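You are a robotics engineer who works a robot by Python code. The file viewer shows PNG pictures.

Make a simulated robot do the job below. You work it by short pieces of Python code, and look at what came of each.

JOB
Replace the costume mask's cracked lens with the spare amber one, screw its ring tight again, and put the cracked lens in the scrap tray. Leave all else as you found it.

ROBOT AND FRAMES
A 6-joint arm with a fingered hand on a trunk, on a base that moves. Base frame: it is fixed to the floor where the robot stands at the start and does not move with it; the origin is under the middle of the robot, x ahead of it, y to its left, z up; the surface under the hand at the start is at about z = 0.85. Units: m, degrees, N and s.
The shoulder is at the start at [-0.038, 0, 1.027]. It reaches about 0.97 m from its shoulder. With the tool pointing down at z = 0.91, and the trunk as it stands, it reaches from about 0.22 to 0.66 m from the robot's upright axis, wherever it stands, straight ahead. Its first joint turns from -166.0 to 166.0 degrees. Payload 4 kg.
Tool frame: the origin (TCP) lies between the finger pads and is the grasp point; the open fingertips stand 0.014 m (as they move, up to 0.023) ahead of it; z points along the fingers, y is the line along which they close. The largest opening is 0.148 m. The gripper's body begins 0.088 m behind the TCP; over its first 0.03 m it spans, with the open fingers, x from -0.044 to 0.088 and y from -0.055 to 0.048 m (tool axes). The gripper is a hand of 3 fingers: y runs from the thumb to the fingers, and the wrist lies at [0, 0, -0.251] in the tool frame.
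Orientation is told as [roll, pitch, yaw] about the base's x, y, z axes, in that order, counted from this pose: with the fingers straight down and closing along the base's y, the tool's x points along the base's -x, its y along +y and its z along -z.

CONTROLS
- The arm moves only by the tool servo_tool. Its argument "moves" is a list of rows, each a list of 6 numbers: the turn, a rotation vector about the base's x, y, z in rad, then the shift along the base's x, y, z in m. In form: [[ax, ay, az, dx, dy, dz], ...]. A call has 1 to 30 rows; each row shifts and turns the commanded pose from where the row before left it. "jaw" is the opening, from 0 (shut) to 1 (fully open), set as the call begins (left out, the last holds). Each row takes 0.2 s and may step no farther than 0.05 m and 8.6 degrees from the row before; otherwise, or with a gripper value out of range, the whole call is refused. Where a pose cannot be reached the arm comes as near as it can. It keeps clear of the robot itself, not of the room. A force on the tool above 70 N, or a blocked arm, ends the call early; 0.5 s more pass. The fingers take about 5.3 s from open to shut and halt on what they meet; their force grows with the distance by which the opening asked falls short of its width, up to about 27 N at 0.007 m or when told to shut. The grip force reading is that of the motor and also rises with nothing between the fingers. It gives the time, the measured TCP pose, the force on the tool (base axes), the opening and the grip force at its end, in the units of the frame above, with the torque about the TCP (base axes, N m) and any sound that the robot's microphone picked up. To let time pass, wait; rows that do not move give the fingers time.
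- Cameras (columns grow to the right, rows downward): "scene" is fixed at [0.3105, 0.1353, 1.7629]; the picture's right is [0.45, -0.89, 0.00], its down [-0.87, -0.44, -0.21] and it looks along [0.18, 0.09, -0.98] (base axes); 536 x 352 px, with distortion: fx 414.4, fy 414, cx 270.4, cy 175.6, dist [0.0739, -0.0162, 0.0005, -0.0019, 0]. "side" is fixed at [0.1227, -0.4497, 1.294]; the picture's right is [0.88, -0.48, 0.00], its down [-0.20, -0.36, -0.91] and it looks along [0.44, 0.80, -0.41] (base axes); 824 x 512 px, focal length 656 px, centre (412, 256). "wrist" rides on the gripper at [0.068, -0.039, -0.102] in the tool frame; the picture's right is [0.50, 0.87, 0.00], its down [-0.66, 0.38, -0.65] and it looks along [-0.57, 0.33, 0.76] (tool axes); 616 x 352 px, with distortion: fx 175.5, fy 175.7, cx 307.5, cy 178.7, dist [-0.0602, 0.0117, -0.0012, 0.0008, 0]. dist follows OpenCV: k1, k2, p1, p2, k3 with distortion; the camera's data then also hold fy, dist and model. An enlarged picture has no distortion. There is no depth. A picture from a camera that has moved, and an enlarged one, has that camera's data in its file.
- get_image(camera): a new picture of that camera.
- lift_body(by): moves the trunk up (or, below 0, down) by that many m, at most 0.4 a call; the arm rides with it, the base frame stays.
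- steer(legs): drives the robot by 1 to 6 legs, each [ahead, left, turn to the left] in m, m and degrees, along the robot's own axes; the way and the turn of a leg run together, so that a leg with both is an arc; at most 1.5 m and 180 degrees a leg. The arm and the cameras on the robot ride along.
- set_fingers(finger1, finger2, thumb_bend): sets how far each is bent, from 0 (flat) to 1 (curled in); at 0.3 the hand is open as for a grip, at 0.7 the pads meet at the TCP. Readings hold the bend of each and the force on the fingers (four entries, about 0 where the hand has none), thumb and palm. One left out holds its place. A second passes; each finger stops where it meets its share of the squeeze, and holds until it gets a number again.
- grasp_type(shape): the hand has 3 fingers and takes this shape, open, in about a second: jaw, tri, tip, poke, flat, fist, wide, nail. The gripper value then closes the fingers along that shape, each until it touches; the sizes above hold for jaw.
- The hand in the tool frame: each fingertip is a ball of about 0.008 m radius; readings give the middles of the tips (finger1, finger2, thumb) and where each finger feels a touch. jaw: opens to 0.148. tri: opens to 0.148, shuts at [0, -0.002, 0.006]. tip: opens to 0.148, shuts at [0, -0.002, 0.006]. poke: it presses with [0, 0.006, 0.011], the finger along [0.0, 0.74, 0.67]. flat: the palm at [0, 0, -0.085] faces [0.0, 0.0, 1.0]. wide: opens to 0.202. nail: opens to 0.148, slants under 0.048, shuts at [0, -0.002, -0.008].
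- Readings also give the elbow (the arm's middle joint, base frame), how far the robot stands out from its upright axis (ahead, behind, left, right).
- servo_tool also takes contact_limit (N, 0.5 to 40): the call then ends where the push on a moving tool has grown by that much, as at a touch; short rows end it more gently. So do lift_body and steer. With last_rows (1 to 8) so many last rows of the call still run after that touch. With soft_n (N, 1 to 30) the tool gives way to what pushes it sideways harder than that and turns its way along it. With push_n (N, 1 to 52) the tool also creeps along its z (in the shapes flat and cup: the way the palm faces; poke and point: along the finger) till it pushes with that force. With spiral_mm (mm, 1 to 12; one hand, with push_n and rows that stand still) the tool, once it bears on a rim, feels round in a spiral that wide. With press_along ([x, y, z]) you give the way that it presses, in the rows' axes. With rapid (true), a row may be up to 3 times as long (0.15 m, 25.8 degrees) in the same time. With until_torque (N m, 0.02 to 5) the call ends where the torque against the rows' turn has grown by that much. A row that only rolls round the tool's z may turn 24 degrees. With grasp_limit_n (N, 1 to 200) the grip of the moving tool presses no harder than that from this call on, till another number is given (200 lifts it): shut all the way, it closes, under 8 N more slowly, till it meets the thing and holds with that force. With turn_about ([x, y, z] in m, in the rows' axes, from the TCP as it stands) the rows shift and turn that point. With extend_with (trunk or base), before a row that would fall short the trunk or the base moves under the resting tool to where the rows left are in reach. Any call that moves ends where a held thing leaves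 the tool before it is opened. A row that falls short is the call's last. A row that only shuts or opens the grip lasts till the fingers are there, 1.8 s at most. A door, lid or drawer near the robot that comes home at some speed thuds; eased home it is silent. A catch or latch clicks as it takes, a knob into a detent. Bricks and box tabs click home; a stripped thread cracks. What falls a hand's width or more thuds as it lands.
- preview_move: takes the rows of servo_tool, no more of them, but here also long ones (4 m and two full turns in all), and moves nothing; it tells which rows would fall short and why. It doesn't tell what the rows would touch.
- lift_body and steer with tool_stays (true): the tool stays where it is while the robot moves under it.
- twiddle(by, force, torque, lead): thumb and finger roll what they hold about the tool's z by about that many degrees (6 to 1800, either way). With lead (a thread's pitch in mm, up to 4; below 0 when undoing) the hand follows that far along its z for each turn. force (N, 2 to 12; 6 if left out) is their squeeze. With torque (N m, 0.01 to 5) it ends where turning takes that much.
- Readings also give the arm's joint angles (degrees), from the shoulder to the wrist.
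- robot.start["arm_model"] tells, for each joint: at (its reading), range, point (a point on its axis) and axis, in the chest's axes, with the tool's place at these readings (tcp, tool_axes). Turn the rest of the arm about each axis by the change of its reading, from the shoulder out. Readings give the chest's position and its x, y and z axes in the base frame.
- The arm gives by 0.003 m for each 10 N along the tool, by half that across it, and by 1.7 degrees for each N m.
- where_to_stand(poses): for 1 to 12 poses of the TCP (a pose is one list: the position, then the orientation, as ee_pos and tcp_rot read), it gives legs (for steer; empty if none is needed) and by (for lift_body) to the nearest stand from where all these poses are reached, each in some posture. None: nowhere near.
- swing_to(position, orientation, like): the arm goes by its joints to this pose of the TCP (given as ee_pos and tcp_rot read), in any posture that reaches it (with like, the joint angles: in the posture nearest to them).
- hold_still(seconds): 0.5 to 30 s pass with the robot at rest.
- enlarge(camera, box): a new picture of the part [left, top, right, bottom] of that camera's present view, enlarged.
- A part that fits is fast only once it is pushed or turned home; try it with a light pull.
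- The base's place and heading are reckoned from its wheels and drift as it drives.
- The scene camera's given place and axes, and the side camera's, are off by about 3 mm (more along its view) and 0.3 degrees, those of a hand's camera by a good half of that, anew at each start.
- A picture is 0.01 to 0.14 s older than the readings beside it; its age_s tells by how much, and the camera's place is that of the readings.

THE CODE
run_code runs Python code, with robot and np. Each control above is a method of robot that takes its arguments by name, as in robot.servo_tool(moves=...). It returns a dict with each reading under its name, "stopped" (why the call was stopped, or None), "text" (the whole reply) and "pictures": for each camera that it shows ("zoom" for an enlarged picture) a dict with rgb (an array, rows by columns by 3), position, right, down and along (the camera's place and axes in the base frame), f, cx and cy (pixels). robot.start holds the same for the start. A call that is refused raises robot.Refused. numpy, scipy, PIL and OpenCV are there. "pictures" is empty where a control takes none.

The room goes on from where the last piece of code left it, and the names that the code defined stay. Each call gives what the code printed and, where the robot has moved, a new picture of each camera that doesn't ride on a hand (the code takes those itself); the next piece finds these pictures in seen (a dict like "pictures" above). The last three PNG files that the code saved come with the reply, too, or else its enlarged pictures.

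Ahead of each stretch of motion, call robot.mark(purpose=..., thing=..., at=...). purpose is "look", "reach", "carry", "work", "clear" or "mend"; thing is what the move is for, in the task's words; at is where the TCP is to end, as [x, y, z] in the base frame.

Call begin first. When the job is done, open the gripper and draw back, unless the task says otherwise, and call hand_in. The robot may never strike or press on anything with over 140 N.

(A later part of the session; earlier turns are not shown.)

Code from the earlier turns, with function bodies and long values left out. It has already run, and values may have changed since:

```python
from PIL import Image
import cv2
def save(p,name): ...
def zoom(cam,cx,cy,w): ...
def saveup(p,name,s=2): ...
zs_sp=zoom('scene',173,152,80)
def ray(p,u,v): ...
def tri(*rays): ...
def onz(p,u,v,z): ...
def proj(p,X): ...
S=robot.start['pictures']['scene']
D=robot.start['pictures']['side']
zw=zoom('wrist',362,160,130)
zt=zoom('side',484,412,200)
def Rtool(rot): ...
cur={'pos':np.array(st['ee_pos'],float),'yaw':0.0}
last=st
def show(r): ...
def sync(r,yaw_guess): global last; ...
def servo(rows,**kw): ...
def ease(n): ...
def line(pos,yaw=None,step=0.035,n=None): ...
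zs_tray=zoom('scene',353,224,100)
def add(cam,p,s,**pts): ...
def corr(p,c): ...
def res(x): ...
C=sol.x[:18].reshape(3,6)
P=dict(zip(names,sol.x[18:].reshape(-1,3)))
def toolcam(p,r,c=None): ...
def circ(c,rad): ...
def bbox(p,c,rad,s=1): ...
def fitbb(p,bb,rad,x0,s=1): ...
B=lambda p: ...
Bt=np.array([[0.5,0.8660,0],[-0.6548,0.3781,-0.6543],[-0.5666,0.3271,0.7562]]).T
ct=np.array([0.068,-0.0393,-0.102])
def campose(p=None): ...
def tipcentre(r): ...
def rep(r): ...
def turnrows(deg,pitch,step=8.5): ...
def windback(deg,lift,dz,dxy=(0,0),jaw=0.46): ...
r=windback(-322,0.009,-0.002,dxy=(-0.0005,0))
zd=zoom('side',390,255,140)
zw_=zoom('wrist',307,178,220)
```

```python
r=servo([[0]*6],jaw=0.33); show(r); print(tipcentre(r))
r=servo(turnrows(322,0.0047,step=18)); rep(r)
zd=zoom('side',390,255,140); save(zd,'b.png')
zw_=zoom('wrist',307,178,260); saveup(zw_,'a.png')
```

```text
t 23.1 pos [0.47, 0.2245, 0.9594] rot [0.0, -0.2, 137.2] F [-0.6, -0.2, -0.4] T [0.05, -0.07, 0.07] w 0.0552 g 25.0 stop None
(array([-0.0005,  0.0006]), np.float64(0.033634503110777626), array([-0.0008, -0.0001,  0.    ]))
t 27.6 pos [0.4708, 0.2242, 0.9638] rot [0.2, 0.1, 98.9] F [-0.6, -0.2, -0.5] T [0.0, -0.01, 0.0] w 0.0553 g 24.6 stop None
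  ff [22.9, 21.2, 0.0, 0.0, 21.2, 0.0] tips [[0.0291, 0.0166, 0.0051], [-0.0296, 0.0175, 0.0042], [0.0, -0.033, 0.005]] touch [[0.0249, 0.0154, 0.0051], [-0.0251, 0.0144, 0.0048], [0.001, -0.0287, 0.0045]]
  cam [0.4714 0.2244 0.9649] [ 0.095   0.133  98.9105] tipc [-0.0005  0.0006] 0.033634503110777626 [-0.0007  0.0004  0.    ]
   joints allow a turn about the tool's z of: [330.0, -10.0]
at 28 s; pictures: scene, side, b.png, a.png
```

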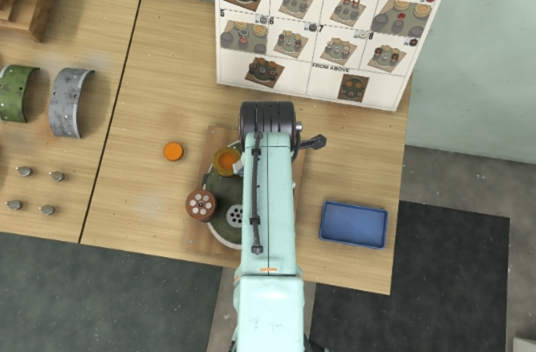

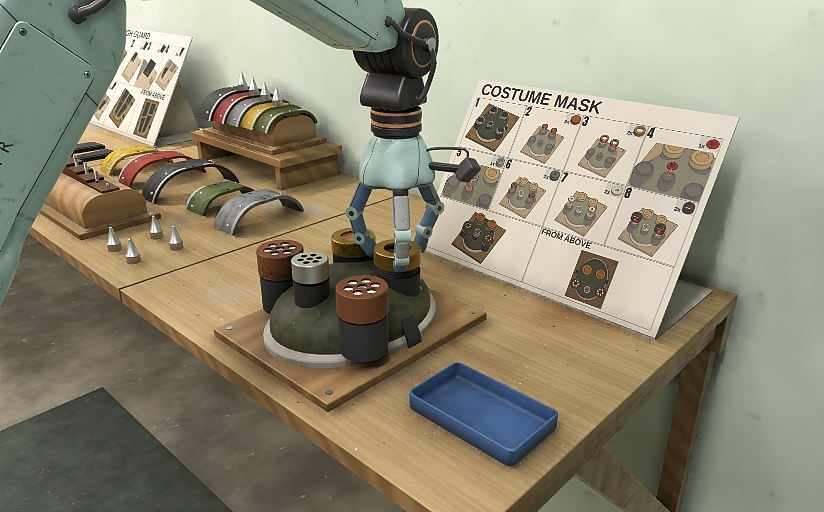

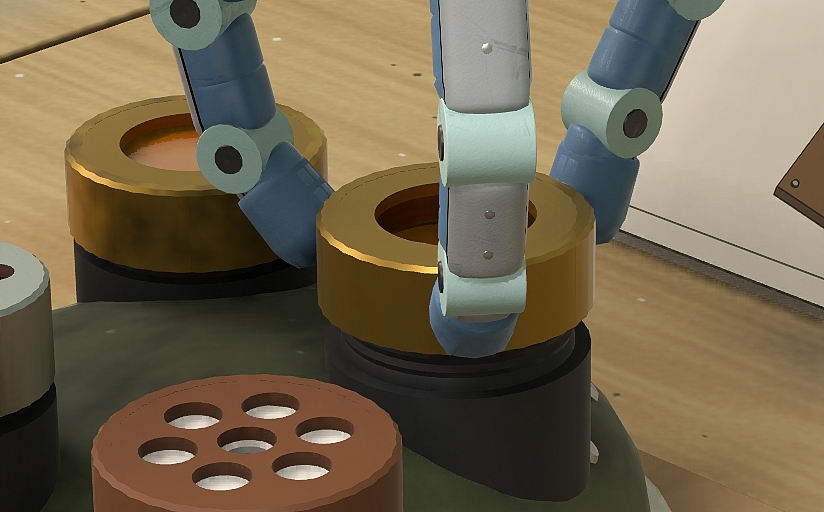

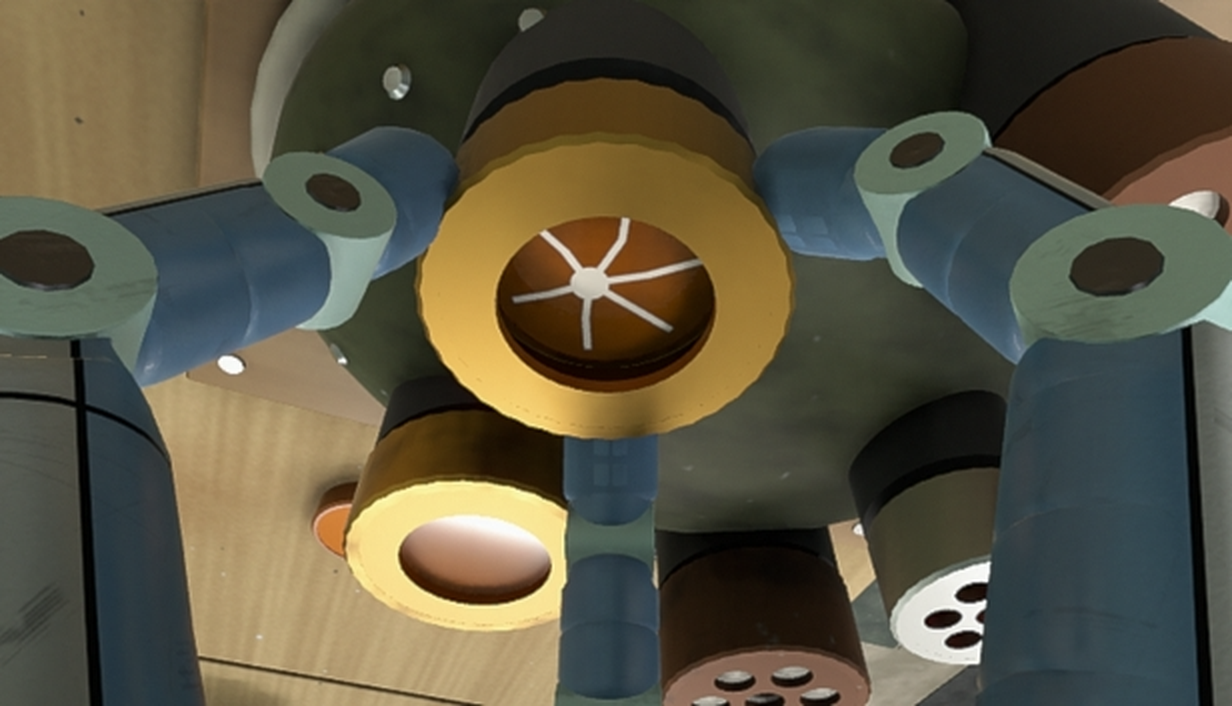

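```python
ring_free=(np.array(last['ee_pos']),campose()[0])
cur['pos']=np.array([0.4712,0.2240,0.9643])
park=np.array([0.575,0.085,0.8685])
robot.mark(purpose='carry',thing="the ring, to a free spot on the bench",at=park.tolist())
r=servo(line(cur['pos']+[0,0,0.022],step=0.005),contact_limit=7); rep(r)
zd=zoom('side',390,255,140); save(zd,'b.png')
```

```text
t 29.5 pos [0.4708, 0.2247, 0.9853] rot [0.1, 0.1, 98.7] F [-0.4, 0.2, -0.4] T [0.0, 0.0, -0.03] w 0.0551 g 24.4 stop None
  ff [22.6, 22.4, 0.1, 0.0, 20.9, 0.1] tips [[0.0286, 0.0172, 0.0052], [-0.0296, 0.0175, 0.0042], [0.0, -0.033, 0.005]] touch [[0.0247, 0.016, 0.0043], [-0.0249, 0.0144, 0.0051], [0.0002, -0.0291, 0.005]]
  cam [0.4713 0.2223 0.9867] [ 0.0458  0.1735 98.698 ] tipc [-0.0006  0.0006] 0.03358623798052318 [-0.0007  0.0005 -0.    ]
   joints allow a turn about the tool's z of: [330.0, -10.0]
at 29 s; pictures: scene, side, b.png
```

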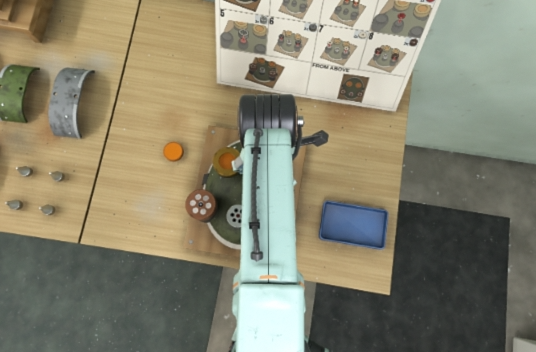

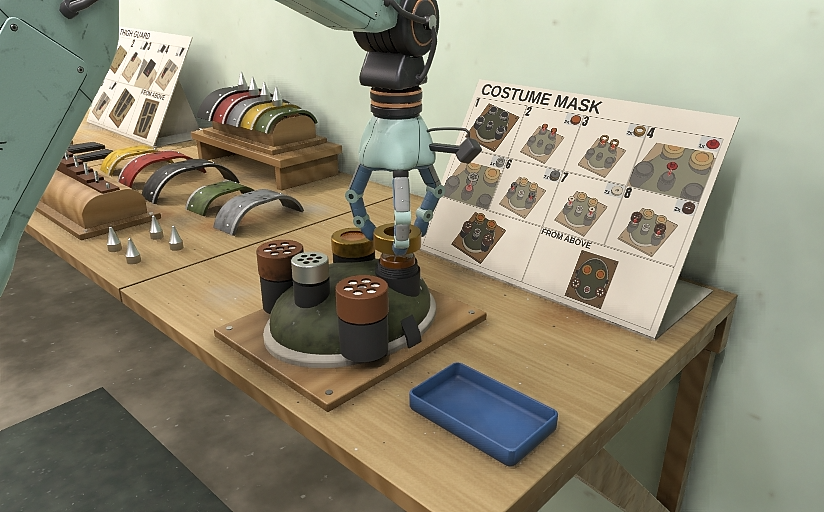

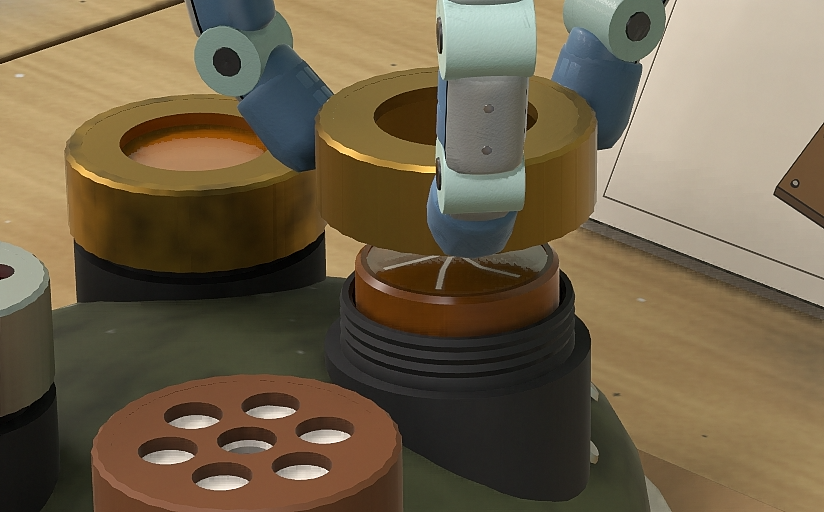

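```python
def path(pts,yaw=None,step=0.03,rad=0.03):
    P_=[cur['pos'].copy()]+[np.array(p,float) for p in pts]
    out=[P_[0]]
    for i in range(1,len(P_)-1):
        a,b,c=P_[i-1],P_[i],P_[i+1]
        la,lc=np.linalg.norm(a-b),np.linalg.norm(c-b)
        ra=min(rad,la*(0.8 if i==1 else 0.5)); rc=min(rad,lc*(0.8 if i==len(P_)-2 else 0.5))
        p0=b+(a-b)/la*ra; p2=b+(c-b)/lc*rc
        for t in np.linspace(0,1,12): out.append((1-t)**2*p0+2*t*(1-t)*b+t*t*p2)
    out.append(P_[-1]); out=np.array(out)
    s=np.r_[0,np.cumsum(np.linalg.norm(np.diff(out,axis=0),axis=1))]
    dy=0 if yaw is None else yaw-cur['yaw']
    n=1
    while ease(n).max()*s[-1]>step or ease(n).max()*abs(dy)>8.5: n+=1
    u=np.r_[0,np.cumsum(ease(n))]
    Q=np.array([np.interp(u*s[-1],s,out[:,k]) for k in range(3)]).T
    return np.c_[np.zeros((n,2)),np.radians(dy)*np.diff(u),np.diff(Q,axis=0)]
rows=path([cur['pos']+[0,0,0.014],[park[0],park[1],0.995],park+[0,0,0.008]],rad=0.06)
r=servo(rows); show(r)
r=servo(line(park-[0,0,0.004],step=0.002),contact_limit=2.5); rep(r)
zd=zoom('side',*proj(D,park)[0],140); save(zd,'a.png')
zl_d=zoom('side',397,268,120); save(zl_d,'b.png')
zl_s=zoom('scene',268,168,80); saveup(zl_s,'c.png')
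```

```text
t 31.1 pos [0.536, 0.14, 0.996] rot [0.1, 0.5, 98.2] F [-0.3, 0.2, -0.7] T [0.0, -0.03, -0.01] w 0.0551 g 24.6 stop None
t 33.2 pos [0.5351, 0.1389, 0.9856] rot [0.0, 0.6, 98.2] F [0.5, 0.6, 0.2] T [0.0, 0.01, -0.02] w 0.0551 g 24.3 stop None
  ff [22.9, 22.5, 0.0, 0.1, 20.6, 0.1] tips [[0.0286, 0.0172, 0.0052], [-0.0296, 0.0175, 0.0042], [0.0, -0.033, 0.005]] touch [[0.0254, 0.0162, 0.0052], [-0.025, 0.0152, 0.0055], [-0.0006, -0.0287, 0.0052]]
  cam [0.5372 0.1386 0.9867] [-0.0103  0.5705 98.2112] tipc [-0.0006  0.0006] 0.03358623798052318 [-0.0007  0.0005 -0.    ]
   joints allow a turn about the tool's z of: [340.0, 0.0]
at 33 s; pictures: scene, side, a.png, b.png, c.png
```

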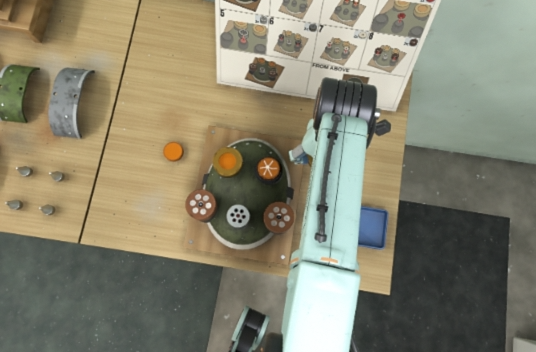

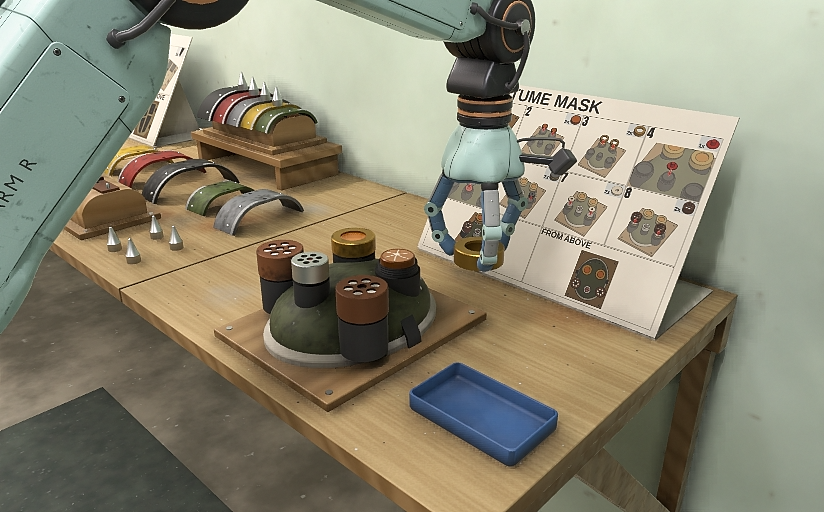

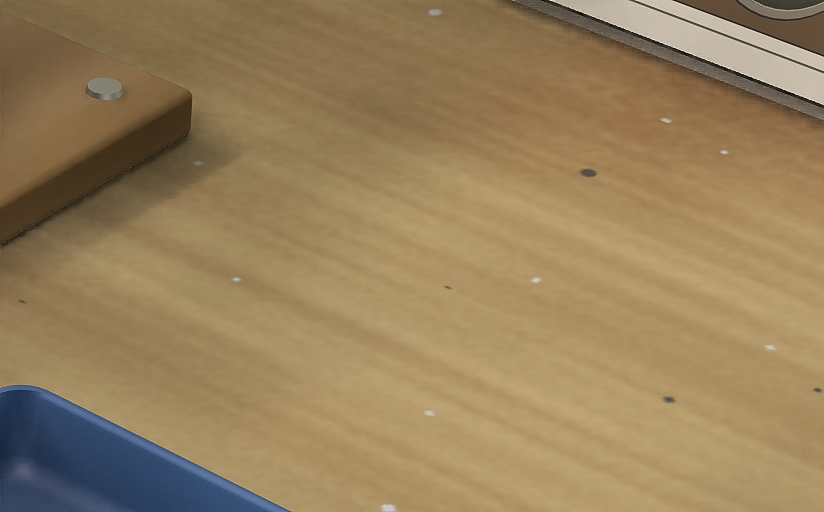

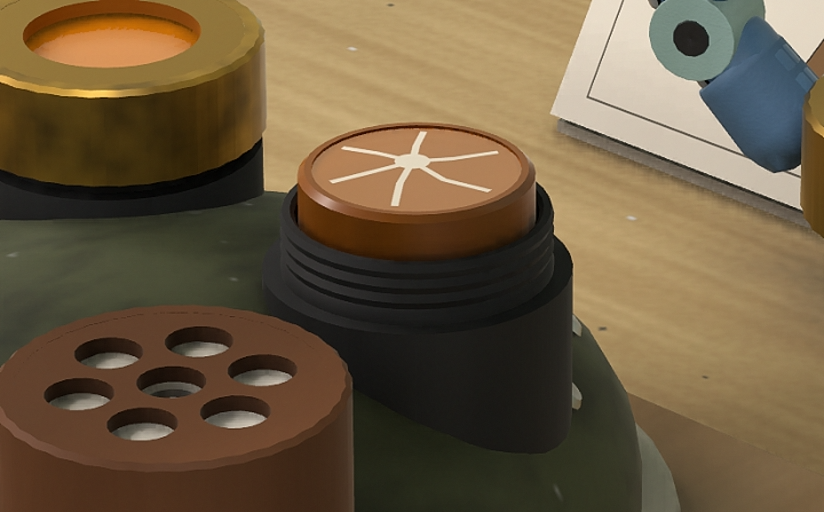

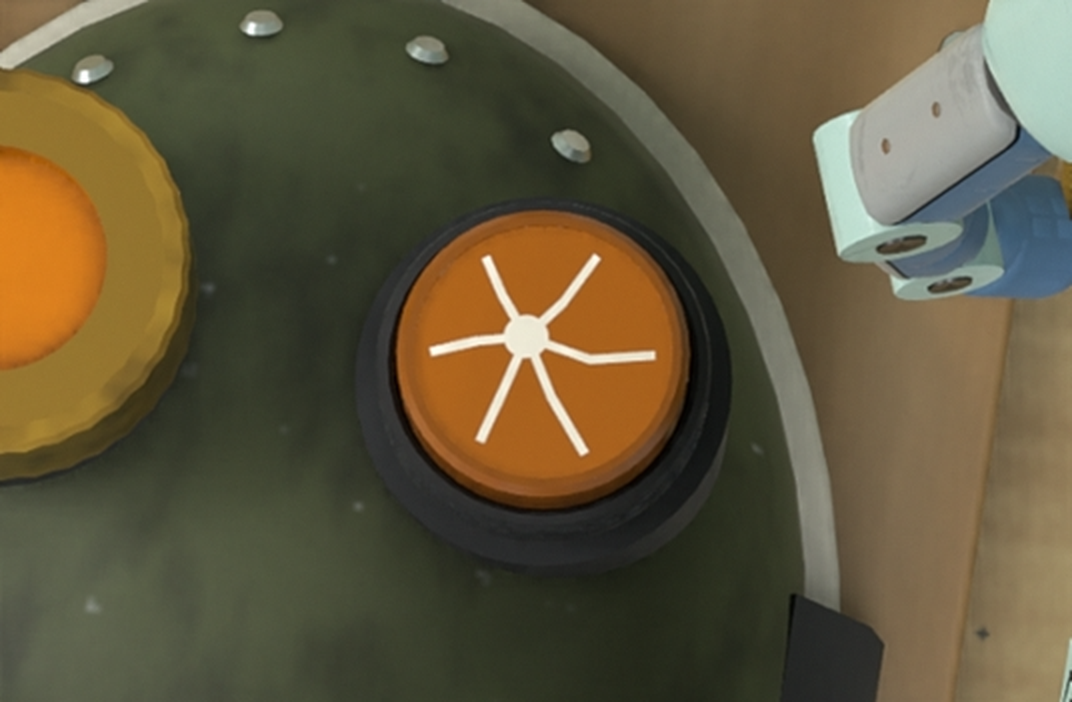

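```python
print(last['text'])
def servo(rows,**kw):
    rows=np.array(rows,float)
    r=robot.servo_tool(moves=rows.tolist(),**kw)
    tp=cur['pos']+rows[:,3:].sum(0); ty=cur['yaw']+np.degrees(rows[:,2].sum())
    j=r['joint angles']; yg=-(j[0]+j[6]+90)
    p,y=sync(r,yg)
    off=np.linalg.norm(p-tp)>0.005 or abs(y-ty)>4
    if r['stopped'] or 'push_n' in kw or 'soft_n' in kw or off: cur['pos'],cur['yaw']=p,y
    else: cur['pos'],cur['yaw']=tp,ty
    if (off or r['stopped']) and not any(k in kw for k in('push_n','soft_n','contact_limit','until_torque')):
        print(r['text']); raise RuntimeError('fell short')
    return r
cur['pos']=np.array([0.5356,0.1392,0.9853]); cur['yaw']=98.2
rows=path([[park[0],park[1],0.97],park+[0,0,0.008]],yaw=70,rad=0.06)
rows[:,1]-=np.radians(0.55)/len(rows)
print(robot.preview_move(moves=rows.tolist())['text'])
```

```text
time: 33.2
ee_pos: [0.5351, 0.1389, 0.9856]
tcp_rot: [0.0, 0.6, 98.2]
force: [0.5, 0.6, 0.2]
wrist_torque: [0.0, 0.01, -0.02]
width: 0.0551
grasp_force: 24.3
shape: jaw
bend: [0.56, 0.56, 0.55]
finger forces: [22.9, 22.5, 0.0, 0.1, 20.6, 0.1]
fingertips: [[0.0286, 0.0172, 0.0052], [-0.0296, 0.0175, 0.0042], [0.0, -0.033, 0.005]]
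touch: [[0.0254, 0.0162, 0.0052], [-0.025, 0.0152, 0.0055], [-0.0006, -0.0287, 0.0052]]
joint angles: [-15.1, 25.6, 0.0, 72.2, -3.5, 71.9, -172.3]
elbow: [0.2082, 0.0515, 1.3118]
joints allow a turn about the tool's z of: [340.0, 0.0]
trunk travel left (down, up): [-0.178, 0.139]
robot x, y, heading: [-0.0015, 0.0009, -0.0]
stands out: [0.61, 0.313, 0.332, 0.26]
chest position: [-0.0687, -0.0003, 1.033]
chest axes: [[0.9824, 0.0, -0.1866], [0.0, 1.0, 0.0], [0.1866, 0.0, 0.9824]]
every row is in reach
fingertips at the last pose, as now bent (base frame): [[0.549, 0.063, 0.87], [0.569, 0.118, 0.87], [0.607, 0.073, 0.87]]
at 33 s; pictures: scene, side
```

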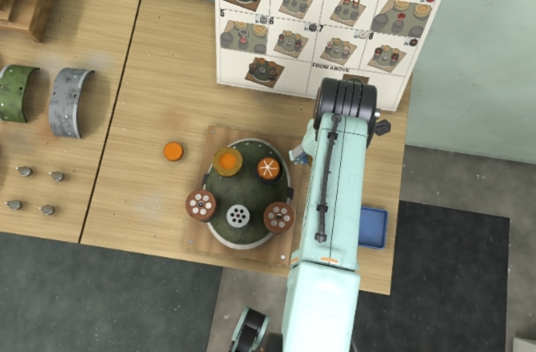

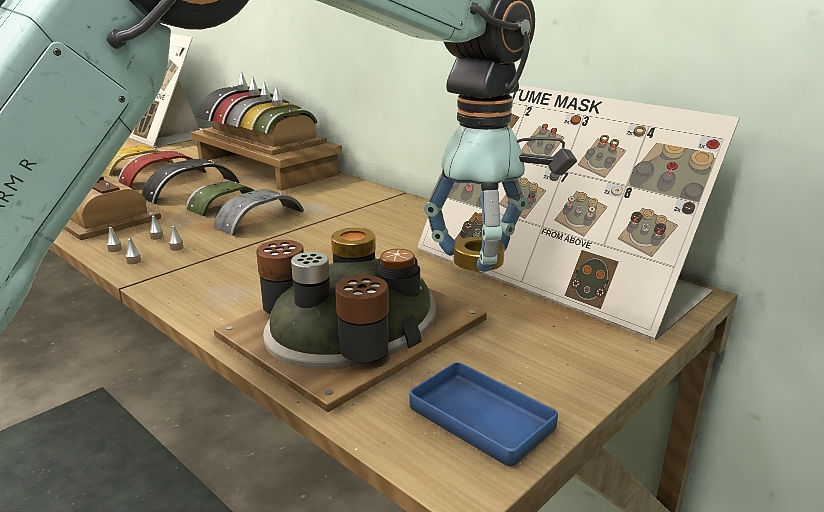

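```python
def level(rows,thr=0.3):
    rows=np.array(rows,float); R=Rtool(last['tcp_rot']); z=R[:,2]; v=np.cross(z,[0,0,-1])
    if np.degrees(np.linalg.norm(v))>thr:
        k=max(1,len(rows)//2); rows[:k,:2]+=v[:2]/k
    return rows
r=servo(rows); show(r)
r=servo(level(line(park-[0,0,0.004],step=0.002)),contact_limit=2.5); rep(r)
zd=zoom('side',*proj(D,park)[0],140); save(zd,'a.png')
```

```text
t 35.0 pos [0.576, 0.0849, 0.8751] rot [-0.8, 0.3, 70.0] F [0.5, 0.2, -1.1] T [0.0, 0.01, -0.01] w 0.0551 g 24.0 stop None
t 37.2 pos [0.5754, 0.0843, 0.8668] rot [0.3, 0.0, 70.1] F [0.0, 0.4, 0.5] T [0.01, -0.02, 0.02] w 0.0551 g 24.2 stop stopped in row 8: the force on the tool changed by as much as was asked; the commanded pose now lies on the row's line, as far along as the tool got
  ff [23.9, 22.1, 0.0, 0.0, 21.3, 0.0] tips [[0.0294, 0.0163, 0.0057], [-0.0287, 0.0173, 0.0048], [0.0, -0.033, 0.005]] touch [[0.0249, 0.0156, 0.0055], [-0.0257, 0.0151, 0.0054], [0.0008, -0.029, 0.005]]
  cam [0.5745 0.0836 0.8685] [ 0.1992  0.0835 70.1711] tipc [0.0001 0.0004] 0.033376251395724275 [-0.0004  0.0001  0.    ]
   joints allow a turn about the tool's z of: [320.0, -20.0]
   stopped in row 8: the force on the tool changed by as much as was asked; the commanded pose now lies on the row's line, as far along as the tool got
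at 37 s; pictures: scene, side, a.png
```

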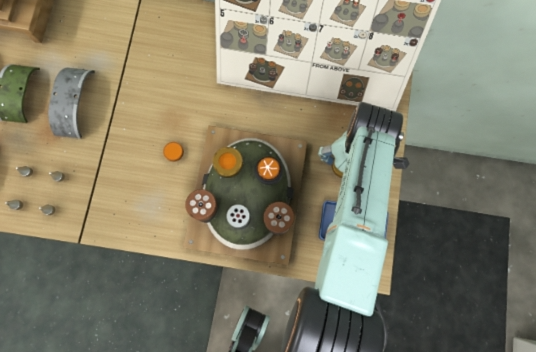

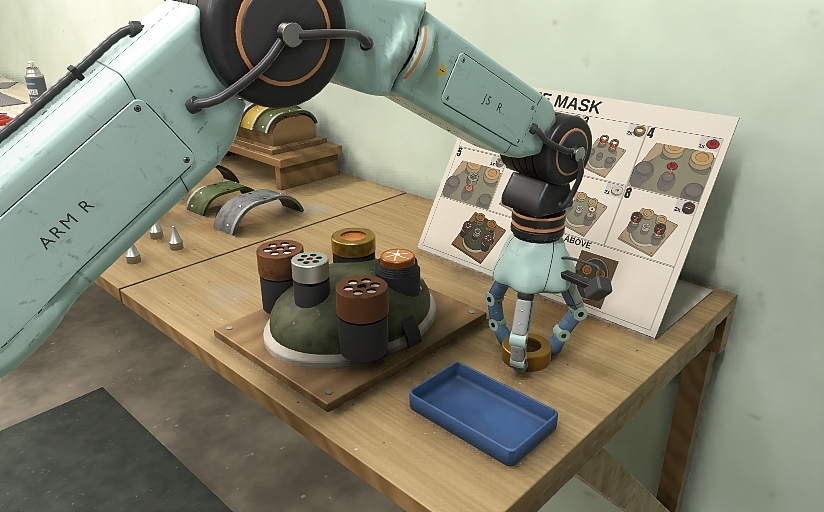

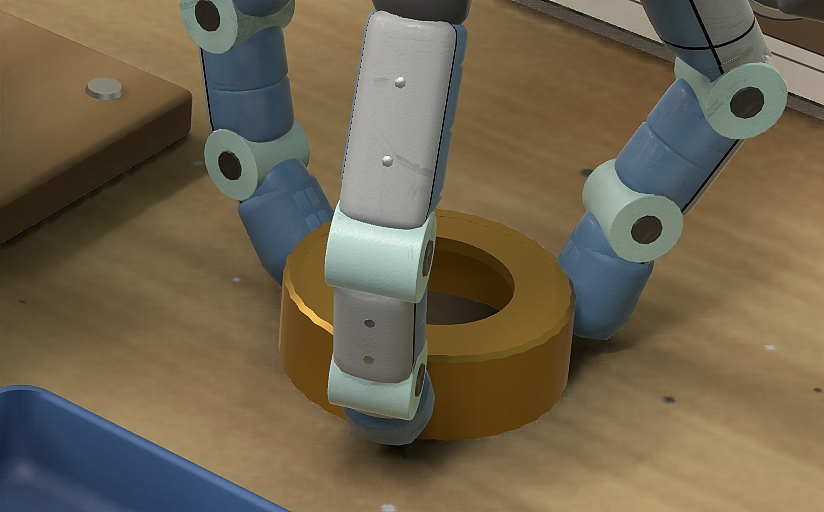

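```python
park_ee=np.array(last['ee_pos']); park_cam=campose()[0]
qd=corr(zl_d,C[1]); qs=corr(zl_s,C[0])
def overlay(p,q,circles,name,s=2,crop=None):
    im=cv2.resize(p['rgb'],None,fx=s,fy=s,interpolation=cv2.INTER_CUBIC)
    im=(255*(im/255.)**0.6).astype(np.uint8)
    for c,rad,col in circles:
        uv=proj(q,circ(c,rad))*s
        for u,v in uv[::10]: cv2.circle(im,(int(round(u-.5)),int(round(v-.5))),1,col,-1)
    if crop: im=im[crop[1]*s:crop[3]*s,crop[0]*s:crop[2]*s]
    Image.fromarray(im).save(name)
c=P['ring']
cs=[([c[0],c[1],0.9537],0.0218,(0,255,0)),([c[0],c[1],0.9467],0.025,(255,0,0)),([c[0],c[1],0.9467],0.0235,(0,255,255))]
overlay(zl_d,qd,cs,'a.png',4,(250,100,590,340)); overlay(zl_s,qs,cs,'b.png',4,(165,85,380,300))
print(fitbb(corr(zs_sp,C[0]),[401,663,212,467],.0218,P['spare'],2))
sp=P['spare']
overlay(zw,corr(zw,C[2]),[([sp[0],sp[1],0.8585],.0218,(0,255,0)),([sp[0],sp[1],0.8495],.0218,(0,0,255))],'c.png',6,(410,215,520,305))
```

```text
(array([0.4277, 0.44  , 0.8684]), array([-0.4669,  0.467 ,  0.4856, -0.481 ]))
at 37 s; pictures: a.png, b.png, c.png
```

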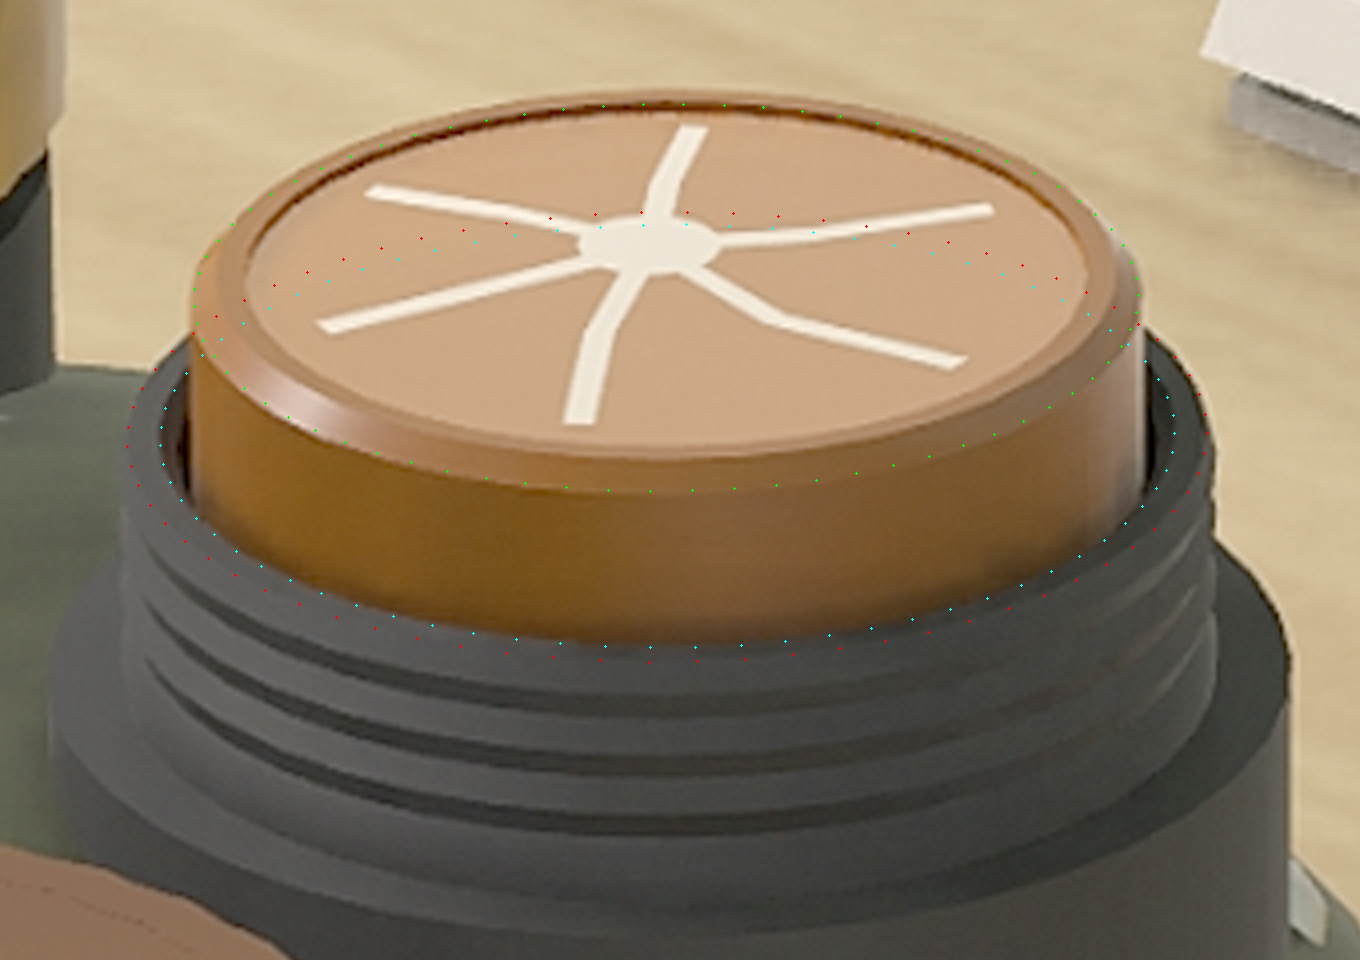

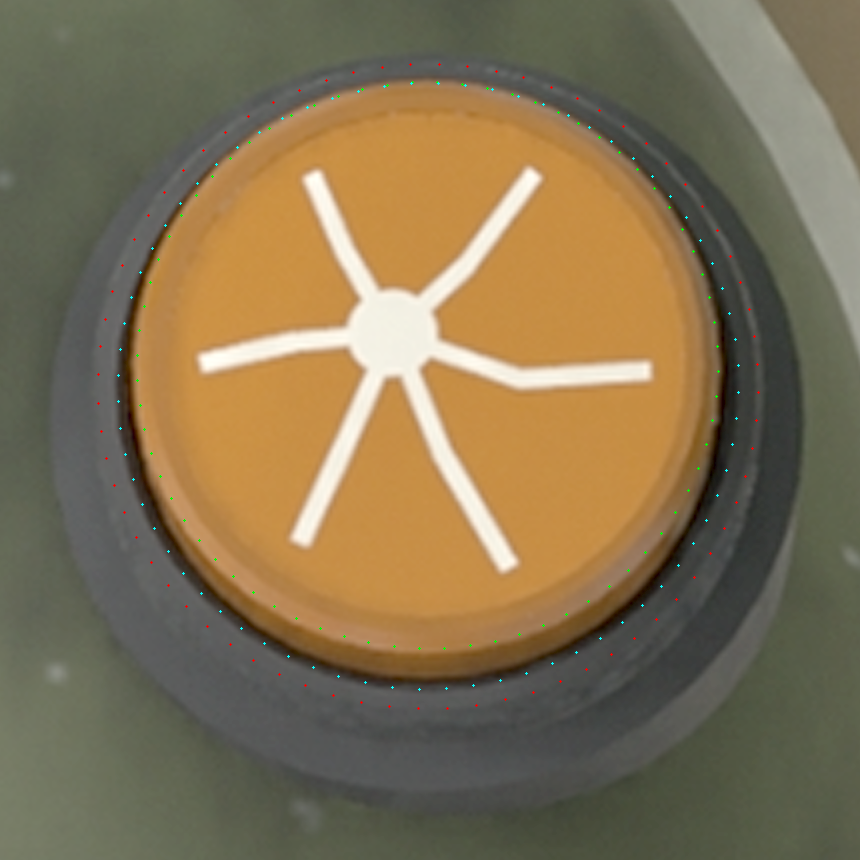

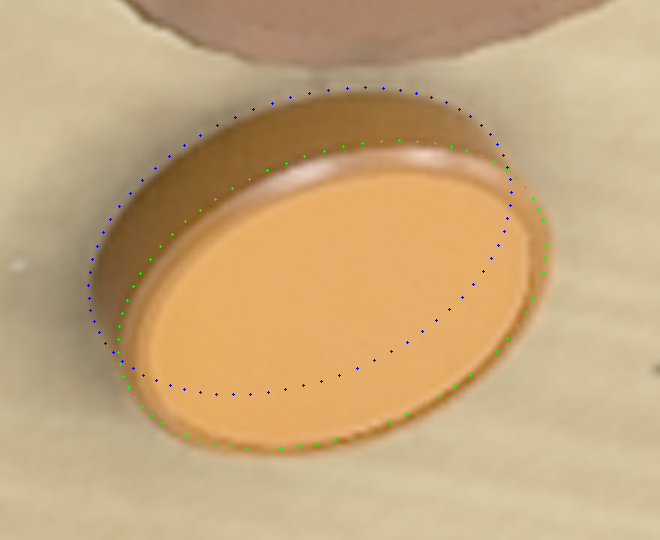

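```python
robot.mark(purpose='clear',thing="the ring",at=(park+[0,0,0.03]).tolist())
r=servo([[0]*6],jaw=0.47); show(r)
cur['pos']=np.array([0.5750,0.0840,0.8672])
lens=np.array([0.4715,0.2237,0.9620])
robot.mark(purpose='reach',thing="the cracked lens",at=lens.tolist())
r=servo(path([[park[0],park[1],0.995],lens+[0.01,-0.012,0.035],lens+[0,0,0.018]],yaw=47.5,rad=0.06)); show(r); print(campose())
zl_w=zoom('wrist',307,160,200); saveup(zl_w,'a.png'); rl=r
zp_d=zoom('side',*proj(D,park)[0],120); save(zp_d,'b.png')
zp_s=zoom('scene',*proj(S,park)[0],80); saveup(zp_s,'c.png')
```

```text
t 38.3 pos [0.5753, 0.0843, 0.8666] rot [0.4, 0.0, 70.1] F [0.1, 0.2, 0.4] T [0.0, 0.03, 0.03] w 0.0699 g 0.1 stop None
t 41.3 pos [0.4703, 0.2256, 0.9791] rot [-0.3, 0.1, 47.4] F [0.2, 0.1, 0.0] T [-0.02, 0.01, -0.02] w 0.0689 g 0.1 stop None
(array([0.4705, 0.2234, 0.9798]), array([-0.1011,  0.1095, 47.3926]))
at 41 s; pictures: scene, side, a.png, b.png, c.png
```

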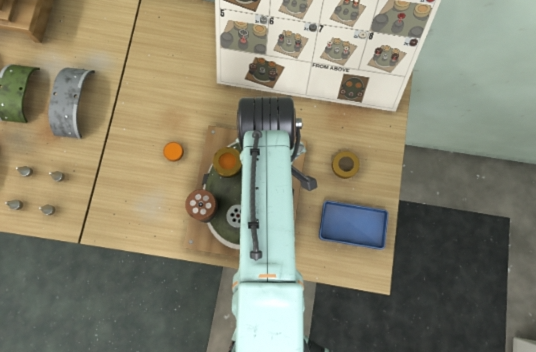

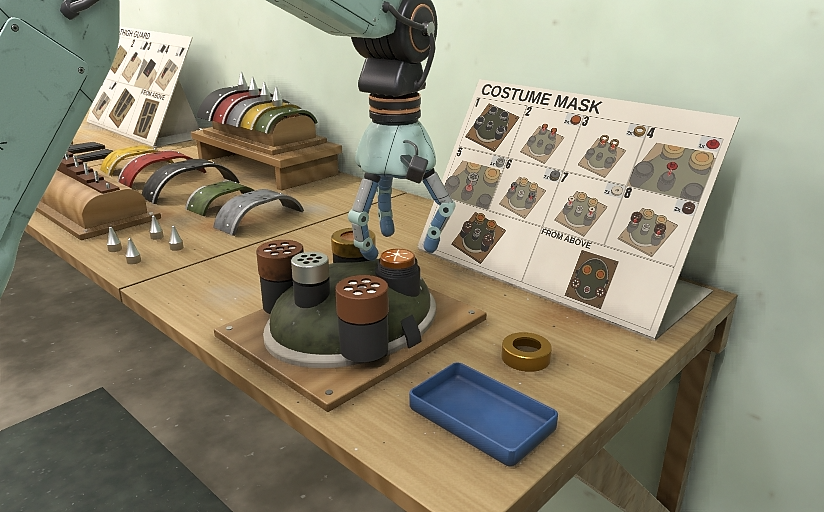

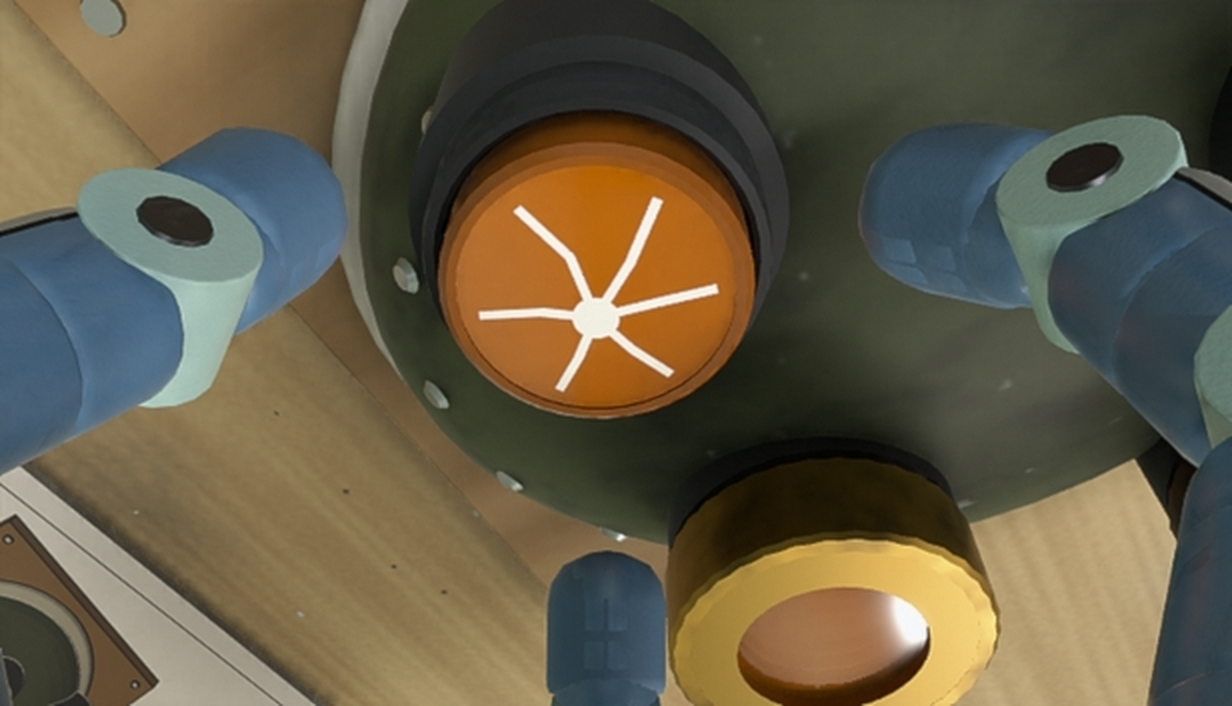

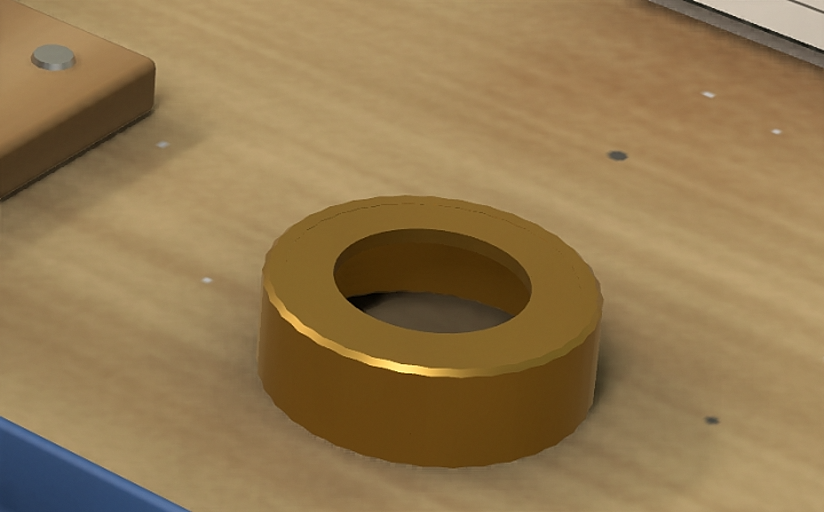

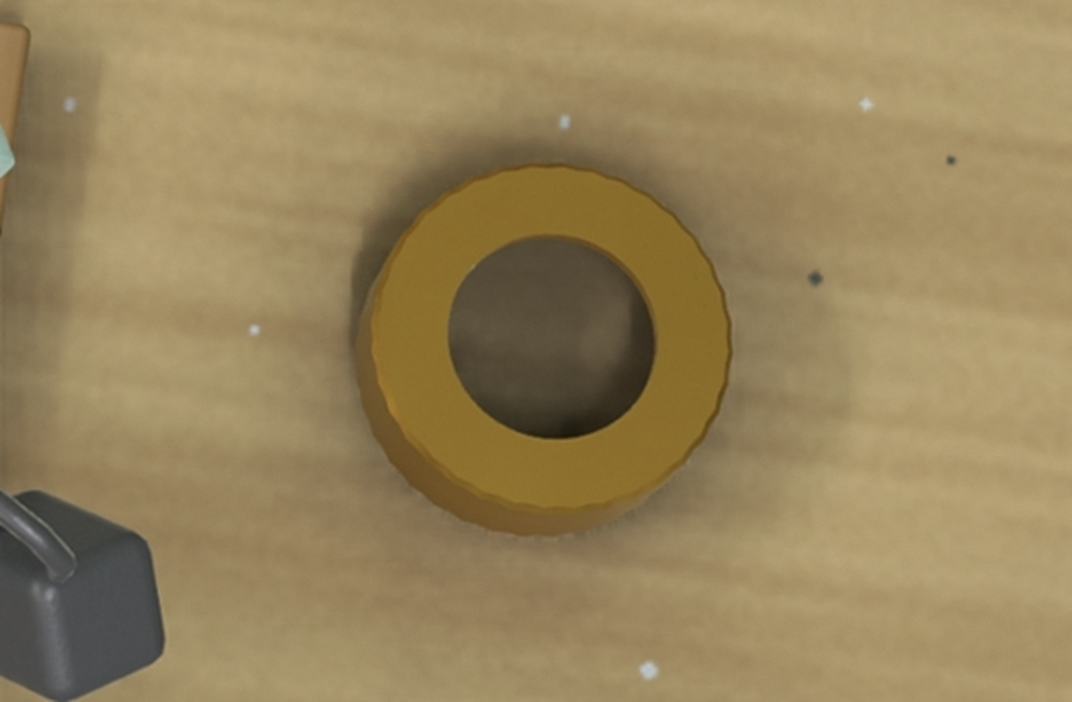

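```python
def tcam(p):
    q=dict(p); q['position']=ct.copy(); q['right'],q['down'],q['along']=Bt.T; return corr(q,C[2])
print('held ring',fitbb(tcam(zw_),[496,716,217,392],.0173,[0,0,0],2))
print('held ring 1st grip',fitbb(tcam(zw_),[491,707,219,391],.0173,[0,0,0],2))
print('lens',fitbb(tcam(zl_w),[438,759,141,417],.022,[0,0,0.02],2))
pk=tri(ray(corr(zp_s,C[0]),552/2,336.5/2),ray(corr(zp_d,C[1]),432.5,280)); print('parked ring',pk)
print(bbox(corr(zp_d,C[1]),[*pk[0][:2],0.849],.030))
qs=corr(zs_tray,C[0]); qd=corr(zt,C[1])
for a,b in (((94,253),(106,175)),((119,57),(302,52)),((449,105),(717,261)),((430,303),(526,416))): print(tri(ray(qs,*a),ray(qd,*b)))
for nm,a,b in (('outer short',(285,75),(259,286)),('inner short',(284,84),(260,277)),('inner long',(111,157),(436,204))):
    A,B_=onz(qs,*a,.869),onz(qs,*b,.869); print(nm,(A+B_)/2,np.linalg.norm(A-B_),np.degrees(np.arctan2(*(A-B_)[1::-1])))
```

```text
held ring (array([ 0.0006, -0.001 , -0.0012]), array([ 0.0052, -0.0052, -0.006 ,  0.0072]))
held ring 1st grip (array([-0.0011, -0.0013,  0.0005]), array([-0.0575,  0.0577,  0.0666, -0.0794]))
lens (array([ 0.0007, -0.0019,  0.025 ]), array([ 0.834 , -0.8365, -0.8734,  1.0647]))
parked ring (array([0.576 , 0.0824, 0.868 ]), [0.0001, 0.0001])
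[255.8213 594.3003 281.6176 466.0812]
(array([0.4016, 0.0635, 0.8703]), [0.0008, 0.0008])
(array([0.4783, 0.0885, 0.8694]), [0.0008, 0.0008])
(array([ 0.5209, -0.0401,  0.8684]), [0.0001, 0.0001])
(array([ 0.4435, -0.0648,  0.87  ]), [0.0005, 0.0005])
outer short [0.4605 0.0119 0.869 ] 0.0866014458564104 17.55893760938589
inner short [0.4604 0.0118 0.869 ] 0.07922683452397103 17.49572541036208
inner long [0.4603 0.0113 0.869 ] 0.13263715238510504 108.63526078842897
at 41 s; pictures: none, as the robot has not moved
```

```python
r=servo(line(cur['pos']+[0.0003,-0.0003,-0.0183],step=0.007),jaw=0.35); show(r); print(r['fingertips'])
zd=zoom('side',397,262,110); save(zd,'a.png')
r=servo([[0]*6],jaw=0.0,grasp_limit_n=8); rep(r)
zd=zoom('side',397,262,110); save(zd,'b.png')
zg_w=zoom('wrist',307,160,200); saveup(zg_w,'c.png')
```

```text
t 42.6 pos [0.4705, 0.2234, 0.9611] rot [-0.1, 0.0, 47.5] F [-0.3, -0.6, 0.8] T [0.02, -0.01, 0.0] w 0.0501 g 0.0 stop None
[[0.0294, 0.0153, 0.006], [-0.0289, 0.0153, 0.0068], [0.0004, -0.0329, 0.0055]]
t 43.7 pos [0.4705, 0.2234, 0.9613] rot [-0.1, 0.1, 47.4] F [0.0, 0.3, 0.3] T [0.06, 0.02, 0.02] w 0.0382 g 7.4 stop None
  ff [6.8, 7.2, 0.0, 0.0, 6.8, 0.0] tips [[0.0241, 0.0139, 0.0062], [-0.0255, 0.0147, 0.0061], [0.0, -0.0264, 0.0066]] touch [[0.0184, 0.011, 0.0066], [-0.0197, 0.012, 0.0062], [0.0005, -0.021, 0.0065]]
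  cam [0.4723 0.2236 0.9629] [-0.0717  0.0769 47.4645] tipc [-0.0009  0.0015] 0.027912891661759778 [-0.0005  0.0017 -0.    ]
   mean force: [0.23, 0.23, 0.37]
   joints allow a turn about the tool's z of: [280.0, -60.0]
at 44 s; pictures: scene, side, a.png, b.png, c.png
```

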